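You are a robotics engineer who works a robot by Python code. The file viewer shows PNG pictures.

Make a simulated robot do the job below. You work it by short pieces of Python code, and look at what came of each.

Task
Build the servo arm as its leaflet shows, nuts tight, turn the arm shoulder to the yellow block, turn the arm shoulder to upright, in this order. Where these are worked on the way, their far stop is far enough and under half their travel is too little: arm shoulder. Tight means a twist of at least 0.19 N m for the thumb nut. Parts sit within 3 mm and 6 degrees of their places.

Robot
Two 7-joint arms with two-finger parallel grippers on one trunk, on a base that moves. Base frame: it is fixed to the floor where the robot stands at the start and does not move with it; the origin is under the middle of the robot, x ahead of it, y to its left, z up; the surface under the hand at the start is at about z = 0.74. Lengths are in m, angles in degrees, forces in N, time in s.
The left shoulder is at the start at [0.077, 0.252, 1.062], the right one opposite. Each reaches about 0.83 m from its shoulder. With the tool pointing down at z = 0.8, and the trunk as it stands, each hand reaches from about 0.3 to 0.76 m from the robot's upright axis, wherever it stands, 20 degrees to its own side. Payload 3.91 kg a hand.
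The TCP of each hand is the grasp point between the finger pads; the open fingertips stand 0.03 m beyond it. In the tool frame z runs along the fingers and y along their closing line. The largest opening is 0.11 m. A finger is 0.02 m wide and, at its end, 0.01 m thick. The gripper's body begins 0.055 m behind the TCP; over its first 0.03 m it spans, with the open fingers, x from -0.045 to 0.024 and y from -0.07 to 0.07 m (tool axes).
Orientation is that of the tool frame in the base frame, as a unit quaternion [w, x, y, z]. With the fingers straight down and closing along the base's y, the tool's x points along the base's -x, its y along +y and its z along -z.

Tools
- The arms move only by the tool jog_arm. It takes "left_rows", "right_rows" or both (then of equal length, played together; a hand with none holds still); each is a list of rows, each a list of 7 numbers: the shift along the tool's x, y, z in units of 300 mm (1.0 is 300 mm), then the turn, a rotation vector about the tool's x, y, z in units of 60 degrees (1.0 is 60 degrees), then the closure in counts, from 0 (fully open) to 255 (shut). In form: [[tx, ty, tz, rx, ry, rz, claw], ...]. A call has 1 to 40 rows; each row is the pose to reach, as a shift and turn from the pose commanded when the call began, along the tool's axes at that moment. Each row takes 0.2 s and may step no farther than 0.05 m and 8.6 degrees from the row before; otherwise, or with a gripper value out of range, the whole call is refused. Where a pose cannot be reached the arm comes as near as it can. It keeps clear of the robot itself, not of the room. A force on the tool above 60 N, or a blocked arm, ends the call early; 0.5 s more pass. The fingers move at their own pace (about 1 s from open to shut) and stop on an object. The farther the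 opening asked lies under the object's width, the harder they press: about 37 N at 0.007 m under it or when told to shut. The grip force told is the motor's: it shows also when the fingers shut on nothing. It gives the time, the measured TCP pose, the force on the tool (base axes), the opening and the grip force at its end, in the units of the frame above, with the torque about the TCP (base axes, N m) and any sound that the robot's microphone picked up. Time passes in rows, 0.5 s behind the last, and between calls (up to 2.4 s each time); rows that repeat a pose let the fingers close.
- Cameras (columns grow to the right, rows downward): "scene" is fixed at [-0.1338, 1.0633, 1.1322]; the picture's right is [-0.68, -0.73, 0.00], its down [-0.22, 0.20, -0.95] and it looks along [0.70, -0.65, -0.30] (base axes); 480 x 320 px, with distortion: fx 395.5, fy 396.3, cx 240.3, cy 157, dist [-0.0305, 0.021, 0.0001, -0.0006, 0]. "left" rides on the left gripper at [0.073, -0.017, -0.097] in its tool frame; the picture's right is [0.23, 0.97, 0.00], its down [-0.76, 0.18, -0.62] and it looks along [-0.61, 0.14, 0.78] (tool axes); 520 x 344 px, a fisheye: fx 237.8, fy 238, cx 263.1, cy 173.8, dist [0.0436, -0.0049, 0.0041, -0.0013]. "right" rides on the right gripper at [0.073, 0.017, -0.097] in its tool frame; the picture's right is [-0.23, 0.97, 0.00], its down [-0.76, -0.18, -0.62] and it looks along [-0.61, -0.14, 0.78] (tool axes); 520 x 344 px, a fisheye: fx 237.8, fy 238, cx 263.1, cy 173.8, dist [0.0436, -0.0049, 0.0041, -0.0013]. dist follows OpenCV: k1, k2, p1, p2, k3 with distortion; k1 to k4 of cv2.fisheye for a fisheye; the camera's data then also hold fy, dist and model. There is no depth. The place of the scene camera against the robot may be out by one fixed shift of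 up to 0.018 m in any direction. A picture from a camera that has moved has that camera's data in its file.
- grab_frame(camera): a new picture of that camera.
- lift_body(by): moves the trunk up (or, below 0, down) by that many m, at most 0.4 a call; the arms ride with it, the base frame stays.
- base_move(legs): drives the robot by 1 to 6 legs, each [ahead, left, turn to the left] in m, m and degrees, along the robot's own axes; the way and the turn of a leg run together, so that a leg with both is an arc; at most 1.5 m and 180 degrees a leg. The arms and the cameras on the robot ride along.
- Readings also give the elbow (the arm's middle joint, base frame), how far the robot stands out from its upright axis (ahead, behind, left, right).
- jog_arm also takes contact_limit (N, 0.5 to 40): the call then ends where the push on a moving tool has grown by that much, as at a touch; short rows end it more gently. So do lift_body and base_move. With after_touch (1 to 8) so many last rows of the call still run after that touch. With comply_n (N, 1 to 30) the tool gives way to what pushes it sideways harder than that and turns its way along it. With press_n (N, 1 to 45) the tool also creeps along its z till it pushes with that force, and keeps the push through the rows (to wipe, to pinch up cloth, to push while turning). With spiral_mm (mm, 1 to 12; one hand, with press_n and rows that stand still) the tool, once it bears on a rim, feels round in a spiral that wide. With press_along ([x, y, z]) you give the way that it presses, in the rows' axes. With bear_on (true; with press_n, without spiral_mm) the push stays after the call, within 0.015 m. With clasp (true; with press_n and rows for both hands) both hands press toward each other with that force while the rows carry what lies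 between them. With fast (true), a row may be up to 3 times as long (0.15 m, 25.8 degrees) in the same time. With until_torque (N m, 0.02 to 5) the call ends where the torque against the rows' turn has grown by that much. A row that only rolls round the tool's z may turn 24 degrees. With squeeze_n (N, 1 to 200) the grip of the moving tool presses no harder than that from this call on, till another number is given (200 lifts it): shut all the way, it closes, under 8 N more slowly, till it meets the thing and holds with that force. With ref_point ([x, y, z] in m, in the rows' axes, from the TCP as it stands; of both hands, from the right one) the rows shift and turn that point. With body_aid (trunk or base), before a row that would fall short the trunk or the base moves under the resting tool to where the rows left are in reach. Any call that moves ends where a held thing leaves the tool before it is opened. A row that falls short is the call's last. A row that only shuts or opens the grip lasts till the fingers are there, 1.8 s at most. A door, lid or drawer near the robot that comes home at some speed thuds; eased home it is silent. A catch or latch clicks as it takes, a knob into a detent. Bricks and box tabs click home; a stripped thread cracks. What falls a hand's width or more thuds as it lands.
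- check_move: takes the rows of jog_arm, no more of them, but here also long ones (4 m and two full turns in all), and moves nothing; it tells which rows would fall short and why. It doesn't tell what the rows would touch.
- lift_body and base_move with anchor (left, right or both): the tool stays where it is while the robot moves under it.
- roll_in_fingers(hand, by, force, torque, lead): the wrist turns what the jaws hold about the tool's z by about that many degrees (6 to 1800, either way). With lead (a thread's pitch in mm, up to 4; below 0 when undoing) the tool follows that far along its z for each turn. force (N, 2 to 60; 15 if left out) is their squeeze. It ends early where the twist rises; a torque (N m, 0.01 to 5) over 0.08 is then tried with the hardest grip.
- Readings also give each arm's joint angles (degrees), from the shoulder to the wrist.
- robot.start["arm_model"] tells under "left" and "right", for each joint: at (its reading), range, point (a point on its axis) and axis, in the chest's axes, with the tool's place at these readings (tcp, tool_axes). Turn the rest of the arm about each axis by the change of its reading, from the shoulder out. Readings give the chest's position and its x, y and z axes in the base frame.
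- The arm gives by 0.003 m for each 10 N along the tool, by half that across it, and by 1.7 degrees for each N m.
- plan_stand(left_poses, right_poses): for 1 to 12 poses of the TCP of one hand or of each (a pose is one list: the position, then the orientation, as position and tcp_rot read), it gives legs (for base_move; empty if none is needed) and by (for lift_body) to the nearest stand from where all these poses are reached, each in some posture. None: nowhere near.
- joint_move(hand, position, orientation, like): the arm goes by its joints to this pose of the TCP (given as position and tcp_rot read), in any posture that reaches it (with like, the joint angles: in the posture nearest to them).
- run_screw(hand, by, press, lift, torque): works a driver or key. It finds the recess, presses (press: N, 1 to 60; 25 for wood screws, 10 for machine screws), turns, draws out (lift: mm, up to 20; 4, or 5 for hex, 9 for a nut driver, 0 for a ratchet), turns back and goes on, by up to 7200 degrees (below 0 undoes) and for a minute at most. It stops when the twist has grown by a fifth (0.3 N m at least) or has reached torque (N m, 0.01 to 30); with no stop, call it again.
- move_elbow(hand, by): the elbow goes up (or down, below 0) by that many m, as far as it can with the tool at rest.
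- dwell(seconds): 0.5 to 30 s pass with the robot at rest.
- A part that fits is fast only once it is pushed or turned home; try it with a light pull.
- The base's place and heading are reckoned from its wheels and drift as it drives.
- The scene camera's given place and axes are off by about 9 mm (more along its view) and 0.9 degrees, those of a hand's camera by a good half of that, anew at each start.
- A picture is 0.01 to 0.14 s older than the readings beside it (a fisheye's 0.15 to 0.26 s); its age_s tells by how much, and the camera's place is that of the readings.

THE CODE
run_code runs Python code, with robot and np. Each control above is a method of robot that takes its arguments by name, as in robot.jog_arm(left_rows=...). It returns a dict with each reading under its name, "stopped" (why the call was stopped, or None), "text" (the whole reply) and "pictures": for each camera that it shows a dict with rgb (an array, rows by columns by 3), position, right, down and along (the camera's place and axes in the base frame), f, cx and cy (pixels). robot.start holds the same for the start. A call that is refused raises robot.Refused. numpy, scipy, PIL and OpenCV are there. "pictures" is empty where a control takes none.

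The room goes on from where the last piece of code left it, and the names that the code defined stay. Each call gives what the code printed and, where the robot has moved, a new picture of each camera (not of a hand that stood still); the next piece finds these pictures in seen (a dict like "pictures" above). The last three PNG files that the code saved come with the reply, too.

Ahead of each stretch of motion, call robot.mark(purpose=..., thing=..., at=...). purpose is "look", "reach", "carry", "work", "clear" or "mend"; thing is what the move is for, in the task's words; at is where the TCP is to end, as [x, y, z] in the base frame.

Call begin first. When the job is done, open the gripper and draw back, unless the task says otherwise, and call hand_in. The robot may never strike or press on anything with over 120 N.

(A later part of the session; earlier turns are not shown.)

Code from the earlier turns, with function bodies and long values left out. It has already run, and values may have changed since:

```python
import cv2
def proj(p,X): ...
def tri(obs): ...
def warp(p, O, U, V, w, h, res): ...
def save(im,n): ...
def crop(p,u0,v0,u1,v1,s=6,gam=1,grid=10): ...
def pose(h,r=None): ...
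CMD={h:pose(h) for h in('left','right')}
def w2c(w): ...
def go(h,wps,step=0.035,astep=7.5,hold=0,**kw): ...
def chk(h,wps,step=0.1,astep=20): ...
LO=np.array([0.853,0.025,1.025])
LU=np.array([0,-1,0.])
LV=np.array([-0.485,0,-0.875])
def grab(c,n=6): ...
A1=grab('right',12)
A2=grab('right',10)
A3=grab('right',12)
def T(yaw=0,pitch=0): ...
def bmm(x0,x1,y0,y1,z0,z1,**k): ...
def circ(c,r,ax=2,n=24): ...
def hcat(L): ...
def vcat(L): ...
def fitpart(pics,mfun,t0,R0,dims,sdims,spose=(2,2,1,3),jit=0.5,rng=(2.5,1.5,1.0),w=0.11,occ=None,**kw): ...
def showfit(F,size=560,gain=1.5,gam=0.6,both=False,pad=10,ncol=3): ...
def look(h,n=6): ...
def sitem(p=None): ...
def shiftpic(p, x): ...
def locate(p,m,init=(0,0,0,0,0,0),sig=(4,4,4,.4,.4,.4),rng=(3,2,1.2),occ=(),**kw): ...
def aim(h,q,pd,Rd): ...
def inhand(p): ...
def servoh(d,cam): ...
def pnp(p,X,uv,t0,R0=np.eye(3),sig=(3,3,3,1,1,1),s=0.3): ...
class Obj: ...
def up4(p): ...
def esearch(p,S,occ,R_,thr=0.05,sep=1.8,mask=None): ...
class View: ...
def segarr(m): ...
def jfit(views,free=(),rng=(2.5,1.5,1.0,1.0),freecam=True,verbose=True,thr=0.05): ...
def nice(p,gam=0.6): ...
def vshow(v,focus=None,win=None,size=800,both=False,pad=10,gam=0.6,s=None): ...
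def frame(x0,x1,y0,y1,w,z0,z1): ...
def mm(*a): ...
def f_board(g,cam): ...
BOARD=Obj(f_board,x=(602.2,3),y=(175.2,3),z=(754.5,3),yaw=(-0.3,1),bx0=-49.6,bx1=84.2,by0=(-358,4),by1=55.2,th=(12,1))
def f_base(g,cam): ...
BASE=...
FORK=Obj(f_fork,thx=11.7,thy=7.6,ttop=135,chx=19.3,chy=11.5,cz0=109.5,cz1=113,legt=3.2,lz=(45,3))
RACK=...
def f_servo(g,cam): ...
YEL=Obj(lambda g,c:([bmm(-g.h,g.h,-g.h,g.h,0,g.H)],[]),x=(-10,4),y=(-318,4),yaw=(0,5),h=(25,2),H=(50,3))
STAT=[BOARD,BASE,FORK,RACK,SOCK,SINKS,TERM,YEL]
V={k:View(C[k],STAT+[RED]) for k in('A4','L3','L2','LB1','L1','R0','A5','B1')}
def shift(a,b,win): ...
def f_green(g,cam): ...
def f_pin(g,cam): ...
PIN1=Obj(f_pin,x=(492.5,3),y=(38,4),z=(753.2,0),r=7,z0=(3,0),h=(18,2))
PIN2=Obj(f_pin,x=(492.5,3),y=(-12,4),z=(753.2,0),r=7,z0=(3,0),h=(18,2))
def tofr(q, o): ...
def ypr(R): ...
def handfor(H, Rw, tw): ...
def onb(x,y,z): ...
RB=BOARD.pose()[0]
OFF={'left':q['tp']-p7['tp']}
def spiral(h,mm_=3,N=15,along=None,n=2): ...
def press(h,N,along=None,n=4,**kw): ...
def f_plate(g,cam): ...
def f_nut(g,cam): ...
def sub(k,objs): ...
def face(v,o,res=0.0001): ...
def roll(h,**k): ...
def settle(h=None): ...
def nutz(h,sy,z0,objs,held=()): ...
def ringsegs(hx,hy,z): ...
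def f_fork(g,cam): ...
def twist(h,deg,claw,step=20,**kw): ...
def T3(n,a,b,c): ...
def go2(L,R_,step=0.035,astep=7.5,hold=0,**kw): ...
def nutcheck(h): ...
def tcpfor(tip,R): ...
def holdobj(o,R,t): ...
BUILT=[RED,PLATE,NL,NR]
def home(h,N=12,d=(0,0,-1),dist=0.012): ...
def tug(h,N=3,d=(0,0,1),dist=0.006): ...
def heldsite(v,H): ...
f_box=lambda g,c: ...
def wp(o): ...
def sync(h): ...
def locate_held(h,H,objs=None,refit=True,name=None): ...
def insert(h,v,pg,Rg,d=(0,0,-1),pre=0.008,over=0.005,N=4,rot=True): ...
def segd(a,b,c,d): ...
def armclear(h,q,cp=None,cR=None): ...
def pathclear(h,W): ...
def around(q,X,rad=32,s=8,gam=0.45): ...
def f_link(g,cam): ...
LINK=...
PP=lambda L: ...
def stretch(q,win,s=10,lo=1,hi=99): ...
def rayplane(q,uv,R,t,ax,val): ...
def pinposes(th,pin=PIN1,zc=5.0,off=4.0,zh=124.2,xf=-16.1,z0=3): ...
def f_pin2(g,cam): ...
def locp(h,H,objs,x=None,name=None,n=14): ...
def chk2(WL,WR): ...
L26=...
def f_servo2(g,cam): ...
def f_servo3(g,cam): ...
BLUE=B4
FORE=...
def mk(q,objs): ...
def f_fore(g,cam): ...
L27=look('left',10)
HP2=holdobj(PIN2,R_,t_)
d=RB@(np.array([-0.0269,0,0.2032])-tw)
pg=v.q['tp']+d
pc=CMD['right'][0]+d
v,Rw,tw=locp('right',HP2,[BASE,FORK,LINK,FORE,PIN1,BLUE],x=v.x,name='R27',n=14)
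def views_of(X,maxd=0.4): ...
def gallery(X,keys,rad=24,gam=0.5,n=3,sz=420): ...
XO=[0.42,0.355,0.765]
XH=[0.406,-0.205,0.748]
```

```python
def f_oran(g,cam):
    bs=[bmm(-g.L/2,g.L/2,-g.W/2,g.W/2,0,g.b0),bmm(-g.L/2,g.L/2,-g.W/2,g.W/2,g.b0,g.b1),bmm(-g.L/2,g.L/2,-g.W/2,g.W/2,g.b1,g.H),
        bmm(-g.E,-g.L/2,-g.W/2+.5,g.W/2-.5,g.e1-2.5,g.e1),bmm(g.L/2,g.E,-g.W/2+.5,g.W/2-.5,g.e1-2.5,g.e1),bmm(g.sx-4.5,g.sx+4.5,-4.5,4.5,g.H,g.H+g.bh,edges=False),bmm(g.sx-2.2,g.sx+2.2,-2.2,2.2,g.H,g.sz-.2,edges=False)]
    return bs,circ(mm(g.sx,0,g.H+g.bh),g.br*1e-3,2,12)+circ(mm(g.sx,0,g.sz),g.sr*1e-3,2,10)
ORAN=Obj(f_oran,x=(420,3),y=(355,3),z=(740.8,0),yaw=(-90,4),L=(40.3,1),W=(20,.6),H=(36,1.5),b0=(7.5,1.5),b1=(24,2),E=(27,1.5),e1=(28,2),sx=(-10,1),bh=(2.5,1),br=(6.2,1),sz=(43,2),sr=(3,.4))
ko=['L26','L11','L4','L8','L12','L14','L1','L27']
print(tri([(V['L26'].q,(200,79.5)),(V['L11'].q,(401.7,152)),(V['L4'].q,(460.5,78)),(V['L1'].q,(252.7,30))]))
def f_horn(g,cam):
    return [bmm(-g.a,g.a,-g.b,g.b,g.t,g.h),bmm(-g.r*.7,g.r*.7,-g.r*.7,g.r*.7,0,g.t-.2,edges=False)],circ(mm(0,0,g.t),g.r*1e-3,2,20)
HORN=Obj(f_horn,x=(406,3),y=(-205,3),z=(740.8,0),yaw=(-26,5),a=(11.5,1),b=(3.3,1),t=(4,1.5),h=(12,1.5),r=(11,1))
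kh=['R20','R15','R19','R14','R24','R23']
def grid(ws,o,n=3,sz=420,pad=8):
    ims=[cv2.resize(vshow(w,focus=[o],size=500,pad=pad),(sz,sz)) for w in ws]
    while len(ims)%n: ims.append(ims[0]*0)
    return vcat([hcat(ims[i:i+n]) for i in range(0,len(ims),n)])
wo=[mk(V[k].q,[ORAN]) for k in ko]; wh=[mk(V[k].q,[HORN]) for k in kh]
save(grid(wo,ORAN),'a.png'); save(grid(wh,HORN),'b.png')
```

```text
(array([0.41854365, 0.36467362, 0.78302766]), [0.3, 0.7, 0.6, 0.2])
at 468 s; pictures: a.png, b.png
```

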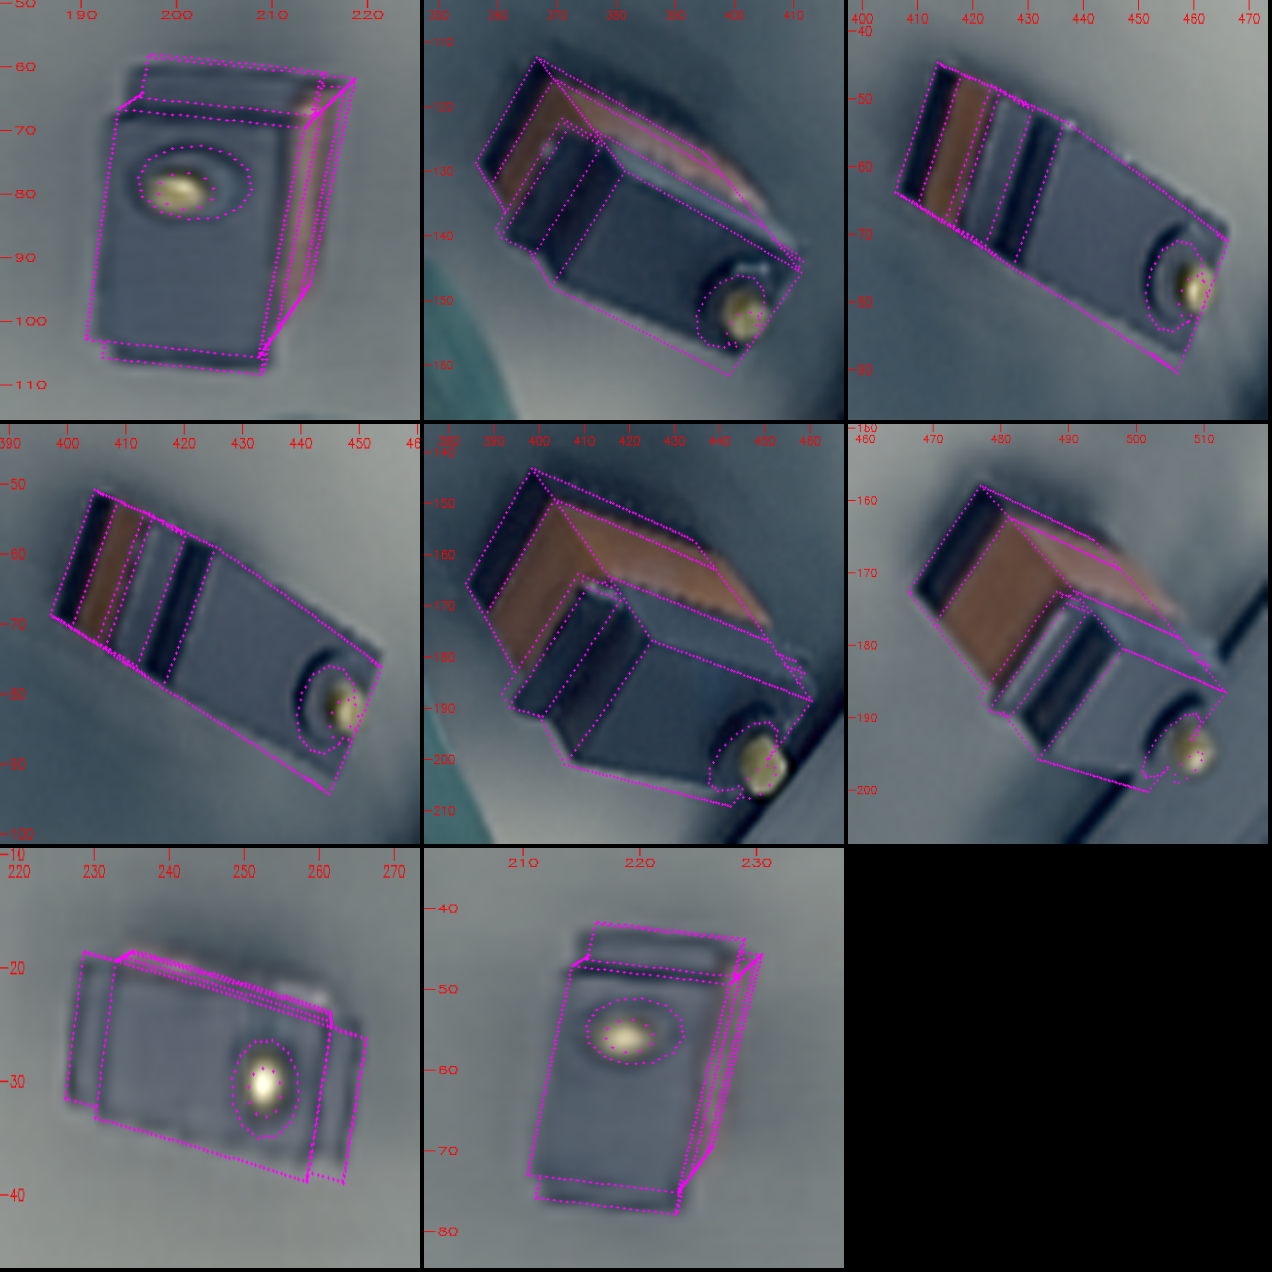

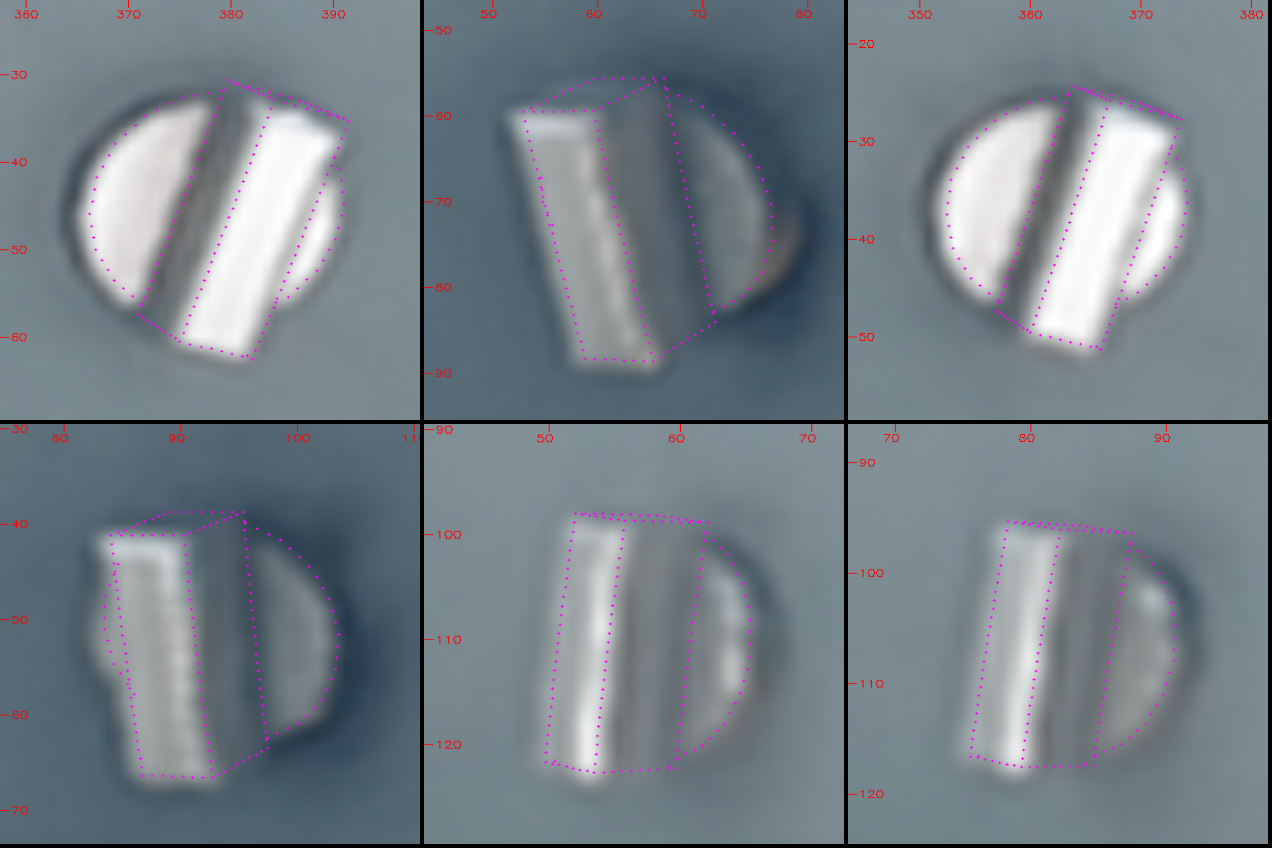

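```python
ORAN.set(yaw=(-86.5,4),x=(419.2,3))
jfit(wo,[ORAN],rng=(3,2,1.5,1,1)); HORN.set(yaw=(-28,4)); jfit(wh,[HORN],rng=(2,1.5,1,1))
save(grid(wo,ORAN),'a.png'); save(grid(wh,HORN),'b.png')
XO=[0.601,0.175,1.04]
for k,p_ in(('A1',A1),('A2',A2),('A3',A3)): pass
im=warp(A1,LO+LU*0.27+LV*0.11*0+LV*0.0,LU,LV,0.16,0.30,0.0003)
im2=warp(A2,LO+LU*0.27,LU,LV,0.16,0.30,0.0003); im3=warp(A3,LO+LU*0.27,LU,LV,0.16,0.30,0.0003)
save(hcat([im,im2,im3]),'c.png')
```

```text
x=418.86(0.4) y=355.28(0.5) yaw=-86.80(0.1) L=39.88(0.1) W=19.57(0.1) H=36.14(0.1) b0=7.20(0.1) b1=23.65(0.2) E=26.38(0.1) e1=28.92(0.1) sx=-9.86(0.2) bh=2.80(0.2) br=5.86(0.2) sz=44.01(0.2) sr=2.99(0.2)
view 0 [-0.21  0.34  0.04 -0.04 -0.    0.  ] sd [0.64 0.69 0.78 0.14 0.13 0.12] n 86 med 0.34
view 1 [ 0.1  -0.36  0.49 -0.02  0.02  0.09] sd [0.6  0.63 0.62 0.13 0.13 0.12] n 130 med 0.13
view 2 [-0.17 -0.09  0.05 -0.02  0.    0.03] sd [0.6  0.63 0.62 0.13 0.13 0.12] n 125 med 0.13
view 3 [-0.12  0.34 -0.3  -0.01 -0.02  0.02] sd [0.62 0.66 0.65 0.13 0.13 0.12] n 115 med 0.13
view 4 [ 0.76 -0.06 -0.07  0.04  0.29  0.14] sd [0.52 0.52 0.44 0.12 0.12 0.12] n 259 med 0.14
view 5 [ 0.35  0.27  0.35 -0.04  0.03  0.  ] sd [0.65 0.77 0.65 0.12 0.13 0.12] n 121 med 0.12
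view 6 [-0.37 -0.36  0.35 -0.02  0.04 -0.05] sd [0.73 0.73 0.95 0.15 0.12 0.12] n 59 med 0.23
view 7 [-0.31 -0.11 -0.19  0.01  0.04  0.01] sd [0.75 0.76 0.97 0.15 0.12 0.11] n 33 med 0.23
   x=406.59(0.5) y=-205.72(0.6) yaw=-25.72(0.5) a=10.68(0.1) b=3.68(0.1) t=3.77(0.7) h=12.25(0.6) r=10.92(0.1)
view 0 [-0.04 -0.07 -0.06 -0.    0.01 -0.01] sd [0.65 0.74 0.83 0.15 0.14 0.14] n 53 med 0.1
view 1 [-0.24  0.22  0.01 -0.02  0.02 -0.01] sd [0.62 0.78 0.76 0.14 0.14 0.14] n 54 med 0.19
view 2 [ 0.07  0.04 -0.39 -0.    0.01 -0.01] sd [0.67 0.75 0.88 0.15 0.13 0.14] n 50 med 0.09
view 3 [-0.14  0.12  0.02 -0.    0.02  0.  ] sd [0.65 0.77 0.82 0.14 0.14 0.13] n 43 med 0.16
view 4 [ 0.12 -0.07  0.2   0.01 -0.01 -0.02] sd [0.72 0.86 0.8  0.14 0.14 0.13] n 39 med 0.23
view 5 [ 0.17 -0.16  0.22  0.02 -0.   -0.02] sd [0.74 0.84 0.83 0.14 0.14 0.13] n 40 med 0.2
at 468 s; pictures: a.png, b.png, c.png
```

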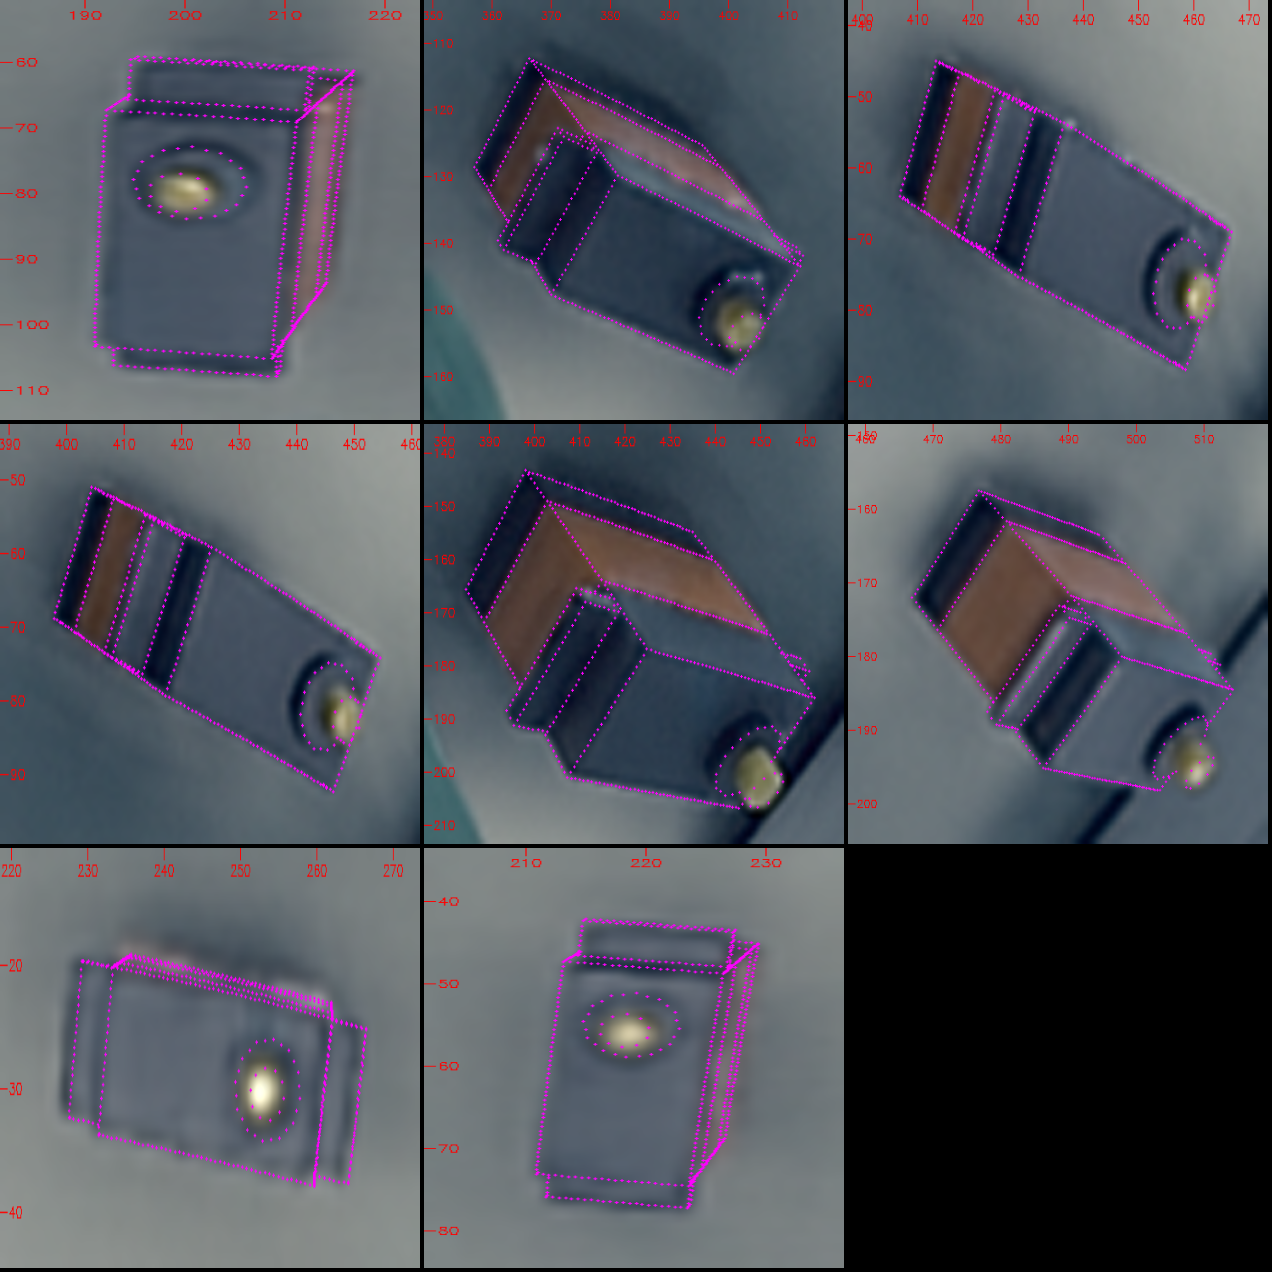

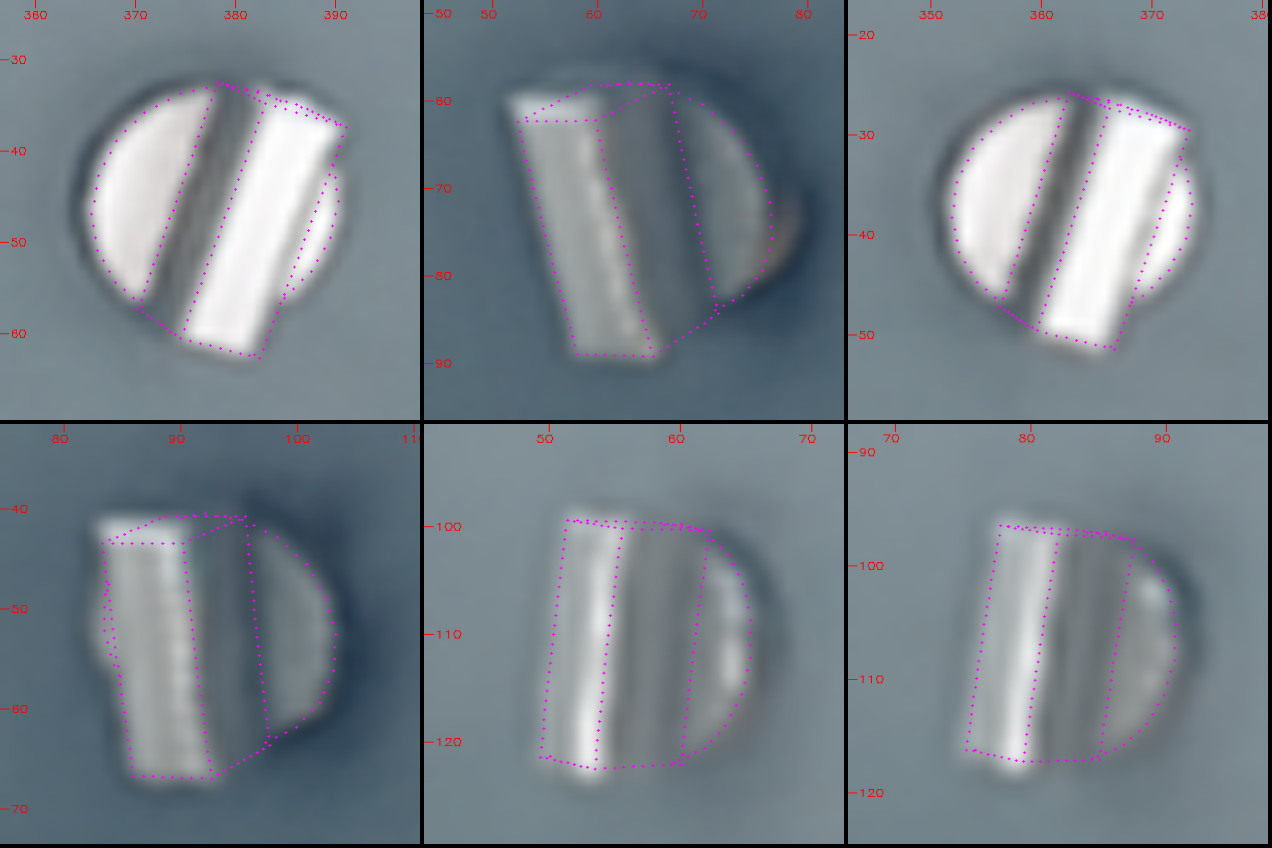

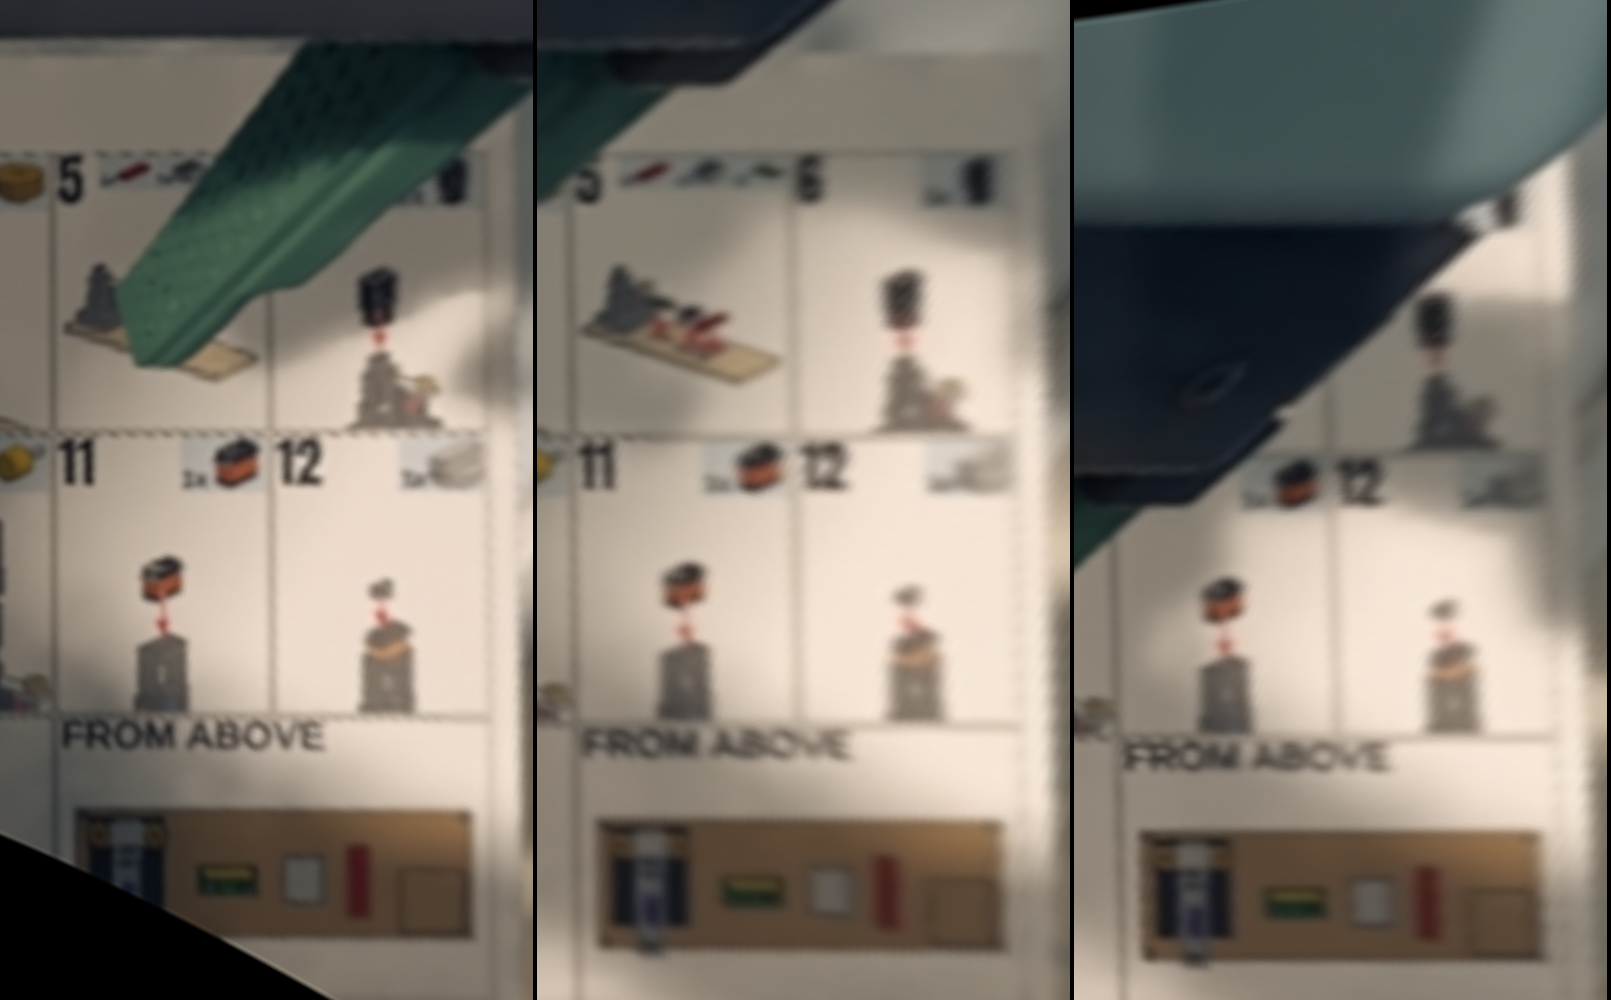

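```python
def opos(o): return np.array([o.v['x'],o.v['y'],o.v['z']])*1e-3
Ro=T(ORAN.v['yaw'],0); gO=tcpfor(opos(ORAN)+[0,0,0.020],Ro); Rh_=T(HORN.v['yaw'],0); gH=tcpfor(opos(HORN)+[0,0,0.0048],Rh_)
pc,Rc=CMD['right']
WR=[(pc-[0.022,0,-0.004],None,None),([0.475,0.08,0.965],T(0,40),None),([0.43,-0.12,0.885],T(-15,8),w2c(0.022)),(gH+[0,0,0.03],Rh_,None)]
WL=[([0.44,0.36,0.93],T(-88,0),w2c(0.038)),(gO+[0,0,0.038],Ro,None)]
pathclear('right',WR+[(gH,Rh_,None)]); pathclear('left',WL+[(gO,Ro,None)])
if chk2(WL+[(gO,Ro,None)],WR+[(gH,Rh_,None)]):
    robot.mark(purpose='clear',thing='second yellow pin',at=[float(a) for a in WR[0][0]])
    r=go('right',[(pc,None,w2c(0.026))],hold=1)
    robot.mark(purpose='reach',thing='orange servo (left) and horn (right)',at=[float(a) for a in gO])
    WL=[([0.44,0.36,0.93],T(-88,0),w2c(0.038),0.018),(gO+[0,0,0.038],Ro,None,0.014)]
    r=go2(WL,WR,hold=2)
    p=look('left',10); v=View(p,[ORAN],sig=(1.5,1.5,1.5,.25,.25,.25)); jfit([v],rng=(4,2.5,1.5,1)); V['L28']=v
    save(vshow(v,focus=[ORAN],both=True,pad=15),'a.png')
    p=look('right',10); v=View(p,[HORN,RACK,BOARD,YEL],sig=(1.5,1.5,1.5,.25,.25,.25)); jfit([v],rng=(4,2.5,1.5,1)); V['R28']=v
    save(vshow(v,focus=[HORN],both=True,pad=15),'b.png')
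```

```text
[0.516 0.175 0.97 ] [ 117.  -13. -118.  112. -144.  103.  -48.] 0.0 [0.245 0.176] [ 0.476 -0.063  1.209]
[0.475 0.08  0.965] [ 118.    7. -111.  131. -131.   95.  -51.] 0.0 [0.337 0.216] [ 0.49  -0.176  1.219]
[ 0.43  -0.12   0.885] [ 114.   50. -121.  140. -119.   73.  -69.] 0.0 [0.499 0.293] [ 0.391 -0.401  1.186]
[ 0.407 -0.206  0.804] [ 107.   64. -129.  131. -123.   61.  -78.] 0.0 [0.503 0.366] [ 0.322 -0.452  1.159]
[ 0.407 -0.206  0.774] [ 103.   62. -130.  127. -126.   57.  -76.] 0.0 [0.503 0.37 ] [ 0.329 -0.446  1.146]
[0.44 0.36 0.93] [ 79.  66. -70. 137.  75. -93. -20.] 0.0 [0.416 0.197] [0.302 0.634 1.113]
[0.419 0.355 0.828] [ 67.  64. -78. 133.  57. -82. -18.] 0.0 [0.415 0.195] [0.288 0.628 1.075]
[0.419 0.355 0.79 ] [ 64.  62. -80. 128.  53. -78. -19.] 0.0 [0.414 0.194] [0.288 0.621 1.06 ]
every row is in reach
t 468.7 stopped: None | p [0.5378 0.1747 0.9656] z [ 0.89  -0.006 -0.457] y [ 0.002  1.    -0.008] F [0.3, 0.7, -0.3] M [-0.01, 0.0, 0.0] w 0.026 gf 0.1 q [117.3, -12.2, -118.7, 108.8, -144.8, 99.3, -49.3]
   > right joints allow a turn about the tool's z of: [240.0, -20.0]
t 472.5 stopped: None | p [0.4187 0.3544 0.8291] z [ 0.004  0.002 -1.   ] y [0.998 0.057 0.004] F [-0.3, -0.2, 0.4] M [0.03, 0.02, -0.02] w 0.0378 gf 0.0 q [67.4, 64.3, -78.2, 133.0, 57.2, -82.4, -17.6]
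   > left joints allow a turn about the tool's z of: [160.0, -220.0]
   > right joints allow a turn about the tool's z of: [260.0, -100.0]
t 472.5 stopped: None | p [ 0.4056 -0.2047  0.8017] z [ 0.002  0.002 -1.   ] y [0.431 0.902 0.002] F [0.1, -0.3, 0.2] M [0.02, 0.01, 0.0] w 0.0224 gf 0.1 q [102.0, 65.7, -123.4, 131.4, -123.3, 62.8, -79.4]
   > left joints allow a turn about the tool's z of: [160.0, -220.0]
   > right joints allow a turn about the tool's z of: [260.0, -100.0]
view 0 [-0.77 -1.18 -1.71  0.15  0.13 -0.1 ] sd [0.61 0.46 0.67 0.19 0.23 0.2 ] n 90 med 0.13
view 0 [ 0.18 -1.74 -2.2  -0.   -0.23 -0.13] sd [0.22 0.4  0.45 0.08 0.1  0.1 ] n 300 med 0.13
at 472 s; pictures: scene, right, left, a.png, b.png
```

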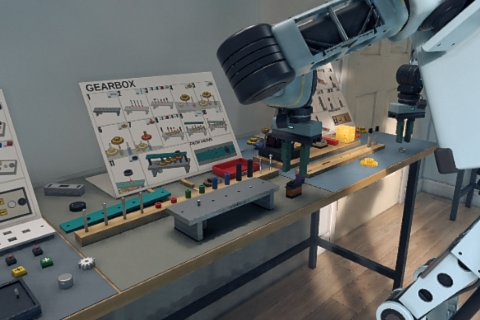

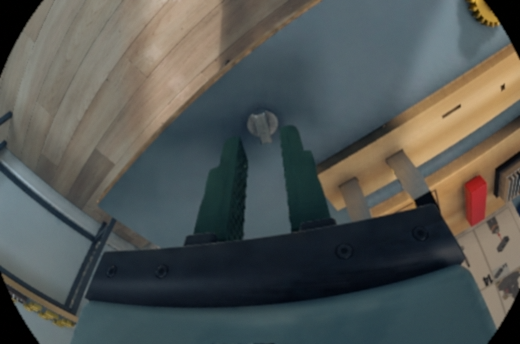

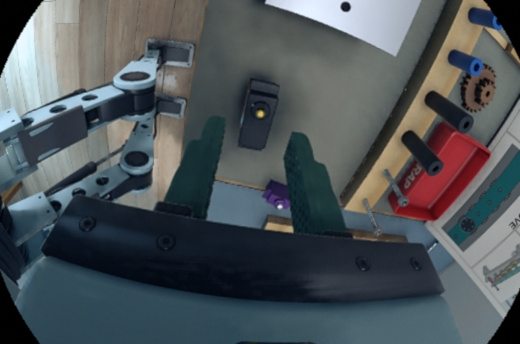

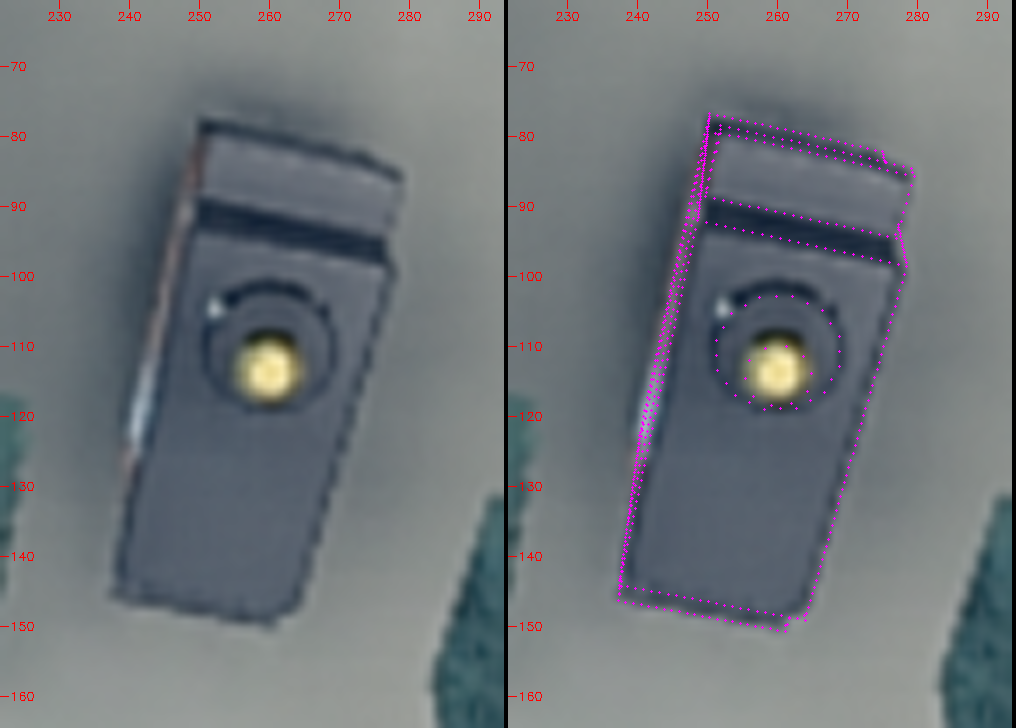

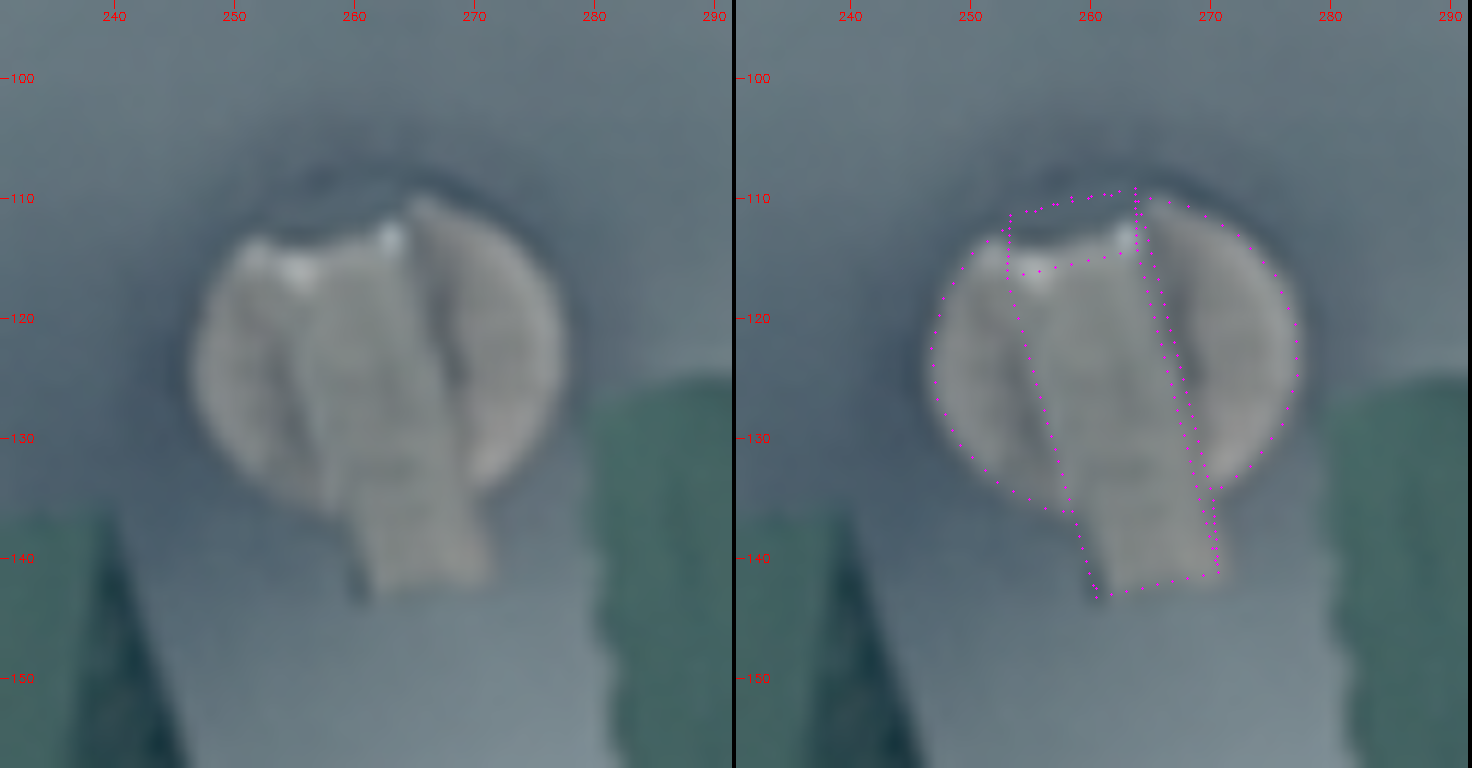

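```python
v=V['L28']; pc,Rc=aim('left',v.q,gO,Ro); print(gO,pc)
robot.mark(purpose='reach',thing='orange servo',at=[float(a) for a in gO])
r=go('left',[(pc+[0,0,0.012],Rc,None,0.02),(pc,Rc,w2c(0.03),0.012)],hold=1)
r=go('left',[(pc,Rc,255)],squeeze_n=12)
r=go('left',[(pc,Rc,255)],squeeze_n=35,hold=1)
p=look('left',10); L29=p; R_,t_=tofr(dict(tp=gO,tR=Ro),ORAN); HO=holdobj(ORAN,R_,t_)
for k in('x','z'): HO.sd[k]=1.5
vh=View(inhand(p),[HO]); jfit([vh],[HO],freecam=False,rng=(3,2,1,1)); save(vshow(vh,focus=[HO],both=True),'b.png'); print(t_)
gO2,RO2=handfor(HO,RB,onb(0,0,262.2)); print(gO2)
WO=[(pc+[0,0,0.025],Rc,None,0.015),([0.46,0.335,0.95],T(-65,0),None),([0.54,0.26,1.085],T(-25,0),None),(gO2+[-0.012,0.02,0.032],RO2,None),(gO2+[0,0,0.022],RO2,None,0.015)]
pathclear('left',WO); chk('left',WO+[(gO2,RO2,None)])
```

```text
[0.41886203 0.35528345 0.7896    ] [0.41940681 0.35589015 0.79025547]
t 473.4 stopped: None | p [0.4192 0.3572 0.79  ] z [ 0.004  0.002 -1.   ] y [0.998 0.057 0.004] F [-0.1, 0.4, -0.6] M [0.01, 0.02, -0.02] w 0.03 gf 0.0 q [63.9, 62.4, -80.1, 128.3, 52.7, -78.5, -18.8]
   > left joints allow a turn about the tool's z of: [160.0, -230.0]
t 474.4 stopped: None | p [0.4191 0.3572 0.79  ] z [ 0.004  0.002 -1.   ] y [0.998 0.057 0.004] F [0.5, 0.0, -0.1] M [0.03, -0.01, 0.03] w 0.0198 gf 10.8 q [63.9, 62.4, -80.1, 128.3, 52.7, -78.5, -18.7]
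   > left joints allow a turn about the tool's z of: [160.0, -230.0]
t 474.9 stopped: None | p [0.4191 0.3572 0.79  ] z [ 0.004  0.002 -1.   ] y [0.998 0.057 0.004] F [-0.2, 0.6, -0.6] M [0.01, 0.0, -0.02] w 0.0193 gf 37.4 q [63.9, 62.4, -80.1, 128.3, 52.7, -78.5, -18.7]
   > left joints allow a turn about the tool's z of: [160.0, -230.0]
   x=1.84(0.2) y=-0.11(0.3) z=-49.44(0.2) yaw=0.53(0.2) pitch=-0.70(0.1) roll=0.36(0.4)
view 0 [-0.  0.  0. -0.  0.  0.] sd [0. 0. 0. 0. 0. 0.] n 142 med 0.23
[ 0.      0.     -0.0488]
[0.59993306 0.1751346  1.06702735]
[0.419 0.356 0.815] [ 66.  64. -79. 131.  56. -81. -19.] 0.0 [0.416 0.198] [0.285 0.628 1.072]
[0.46  0.335 0.95 ] [ 82.  60. -67. 134.  77. -98.   6.] 0.0 [0.405 0.18 ] [0.332 0.616 1.107]
[0.54  0.26  1.085] [ 102.   38.  -63.  114.   92. -112.   50.] 0.0 [0.328 0.203] [0.437 0.525 1.159]
[0.588 0.195 1.099] [ 106.   25.  -66.   98.   89. -112.   71.] 0.0 [0.264 0.185] [0.472 0.457 1.174]
[0.6   0.175 1.089] [ 106.   22.  -67.   94.   87. -111.   70.] 0.0 [0.248 0.173] [0.478 0.44  1.173]
every row is in reach
at 475 s; pictures: scene, left, b.png
```

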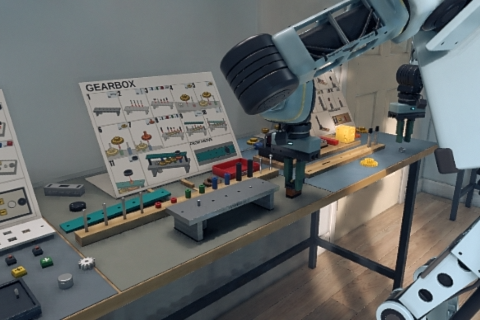

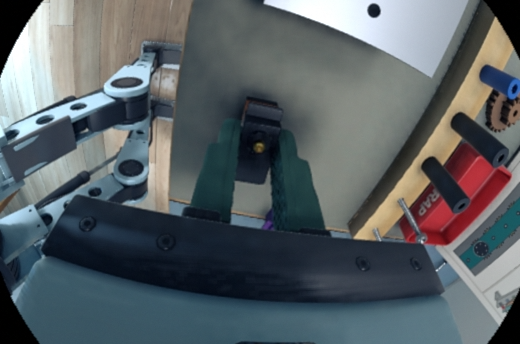

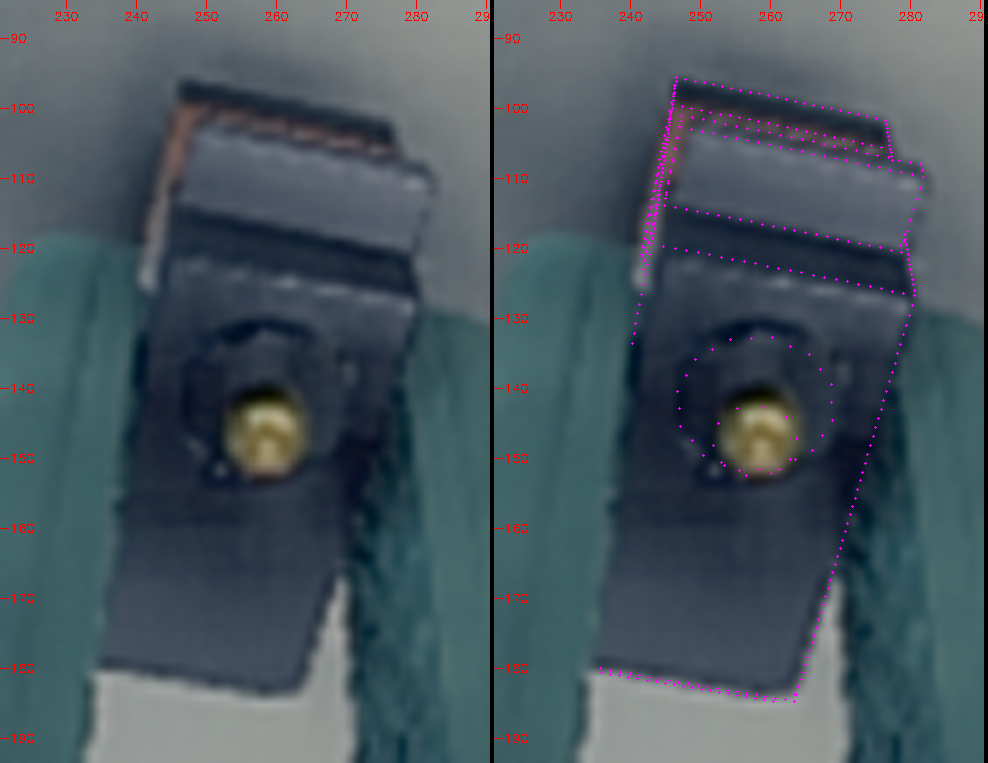

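```python
robot.mark(purpose='carry',thing='orange servo',at=[float(a) for a in gO2])
r=go('left',WO,hold=2)
v,vh=locate_held('left',HO,objs=STAT+BUILT,name='L30'); heldsite(v,HO)
save(vshow(v,focus=[HO,FORE,PIN2,PIN1],both=True,pad=20),'b.png'); save(vshow(vh,focus=[HO],both=True),'a.png')
```

```text
t 479.3 stopped: None | p [0.5991 0.1763 1.0894] z [-0.006 -0.002 -1.   ] y [ 0.008  1.    -0.002] F [-0.6, 0.2, -0.2] M [-0.02, 0.0, -0.01] w 0.0193 gf 36.5 q [116.6, 24.3, -81.5, 93.9, 96.1, -100.4, 70.1]
   > left joints allow a turn about the tool's z of: [240.0, -100.0]
   x=1.24(0.1) y=-0.10(0.2) z=-49.17(0.2) yaw=0.00(0.2) pitch=0.49(0.1) roll=0.24(0.4)
view 0 [-0.  0.  0.  0.  0.  0.] sd [0. 0. 0. 0. 0. 0.] n 185 med 0.14
view 0 [ 1.63 -0.93  1.06 -0.06  0.11  0.08] sd [0.16 0.11 0.24 0.03 0.03 0.02] n 897 med 0.24
held part in site [ -0.2   0.7 286. ] [-0.53  0.98  0.14]
at 479 s; pictures: scene, left, b.png, a.png
```

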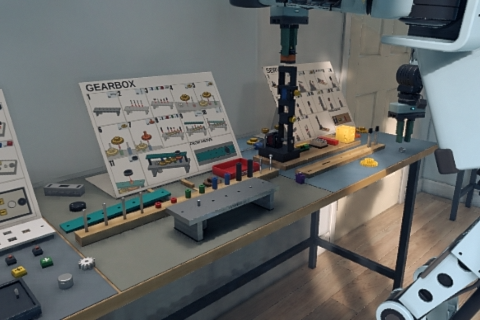

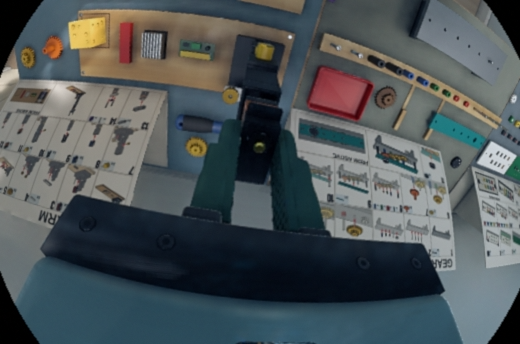

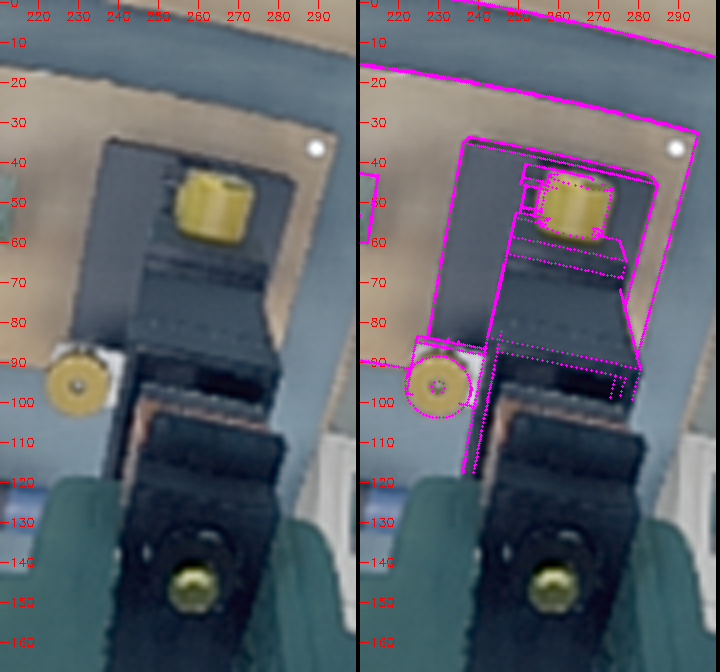

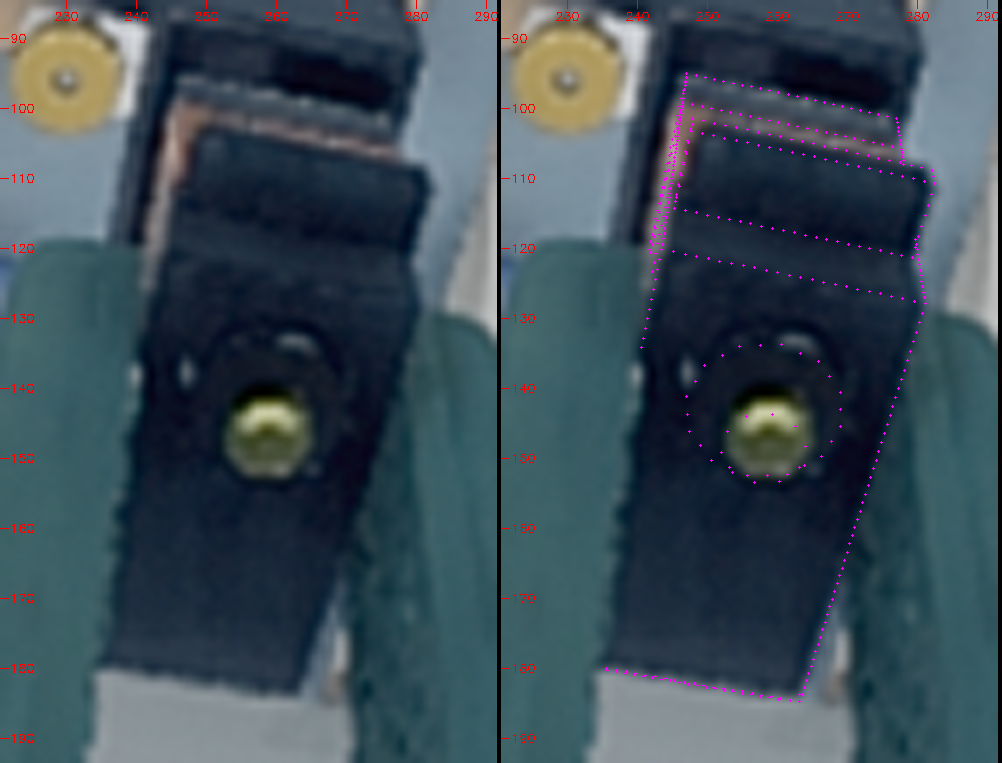

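```python
HO.set(x=1.5,pitch=0,yaw=0.2,roll=0.2)
pg,Rg=handfor(HO,RB,onb(0,0,262.2))
r=insert('left',v,pg,Rg,pre=0.016,over=0.006,N=5)
```

```text
t 481.8 stopped: stopped in row 10 (left hand): the force on the tool changed by as much as was asked; the commanded pose now lies on the row's line, as far along as the tool got | p [0.5995 0.1752 1.0679] z [-0.    -0.006 -1.   ] y [ 0.012  1.    -0.006] F [0.4, 0.2, -1.7] M [0.1, -0.01, 0.0] w 0.0193 gf 37.1 q [114.5, 24.8, -82.2, 95.3, 94.0, -98.5, 70.6]
   > left joints allow a turn about the tool's z of: [240.0, -100.0]
   > heard: snap
   > stopped in row 10 (left hand): the force on the tool changed by as much as was asked; the commanded pose now lies on the row's line, as far along as the tool got
from goal mm [ 0.9 -0.5  2.3]
at 482 s; pictures: scene, left
```

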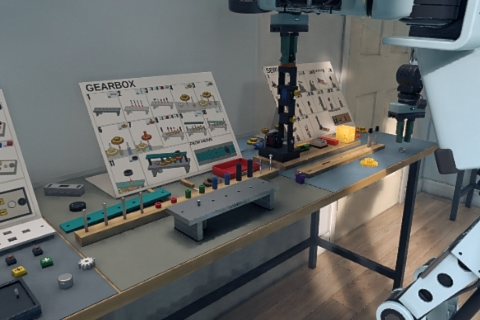

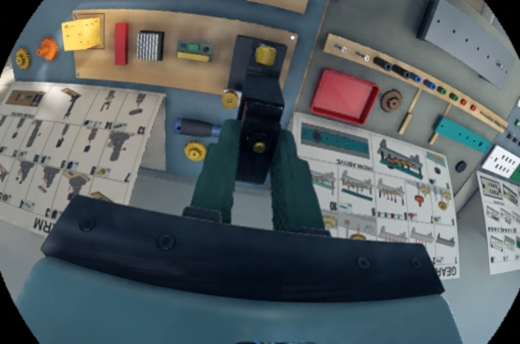

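```python
robot.mark(purpose='work',thing='orange servo',at=[float(a) for a in pg])
r=home('left',12); r=tug('left',3)
v,vh=locate_held('left',HO,objs=STAT+BUILT,name='L31',refit=False); Rw,tw=heldsite(v,HO)
ps=grab('scene',20); save(crop(ps,30,160,130,220,12,gam=0.7),'a.png')
save(crop(nice(v.q,0.6),380,100,520,280,6),'b.png')
v=V['R28']; pc,Rc=aim('right',v.q,gH,Rh_); print(gH,pc,CMD['right'][0],pose('right')[0])
```

```text
t 483.1 stopped: stopped in row 4 (left hand): the force on the tool changed by as much as was asked; the commanded pose now lies on the row's line, as far along as the tool got | p [0.5996 0.175  1.0679] z [-0.002 -0.004 -1.   ] y [ 0.012  1.    -0.004] F [-0.1, 1.7, 0.9] M [0.15, 0.09, 0.02] w 0.0193 gf 36.8 q [114.4, 24.6, -82.1, 95.1, 93.9, -98.8, 70.5]
   > left joints allow a turn about the tool's z of: [240.0, -100.0]
   > stopped in row 4 (left hand): the force on the tool changed by as much as was asked; the commanded pose now lies on the row's line, as far along as the tool got
moved mm [ 0.1 -0.2  0. ]
t 484.1 stopped: stopped in row 3 (left hand): the force on the tool changed by as much as was asked; the commanded pose now lies on the row's line, as far along as the tool got | p [0.5997 0.1752 1.0679] z [-0.002 -0.006 -1.   ] y [ 0.012  1.    -0.006] F [-0.7, 0.2, -1.4] M [0.14, 0.0, -0.01] w 0.0193 gf 37.4 q [114.3, 24.7, -82.0, 95.2, 93.9, -98.8, 70.5]
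   > left joints allow a turn about the tool's z of: [240.0, -100.0]
   > stopped in row 3 (left hand): the force on the tool changed by as much as was asked; the commanded pose now lies on the row's line, as far along as the tool got
moved mm [0.1 0.2 0. ]
view 0 [-0.54  0.43  0.04 -0.01 -0.09  0.08] sd [0.15 0.11 0.22 0.03 0.03 0.02] n 906 med 0.24
held part in site [ -0.7   0.2 265.5] [-0.35 -0.05 -0.03]
[ 0.40658792 -0.20571961  0.7744    ] [ 0.4060271  -0.20549295  0.77760304] [ 0.40658792 -0.20571961  0.8044    ] [ 0.4058 -0.205   0.8019]
at 484 s; pictures: scene, a.png, b.png
```

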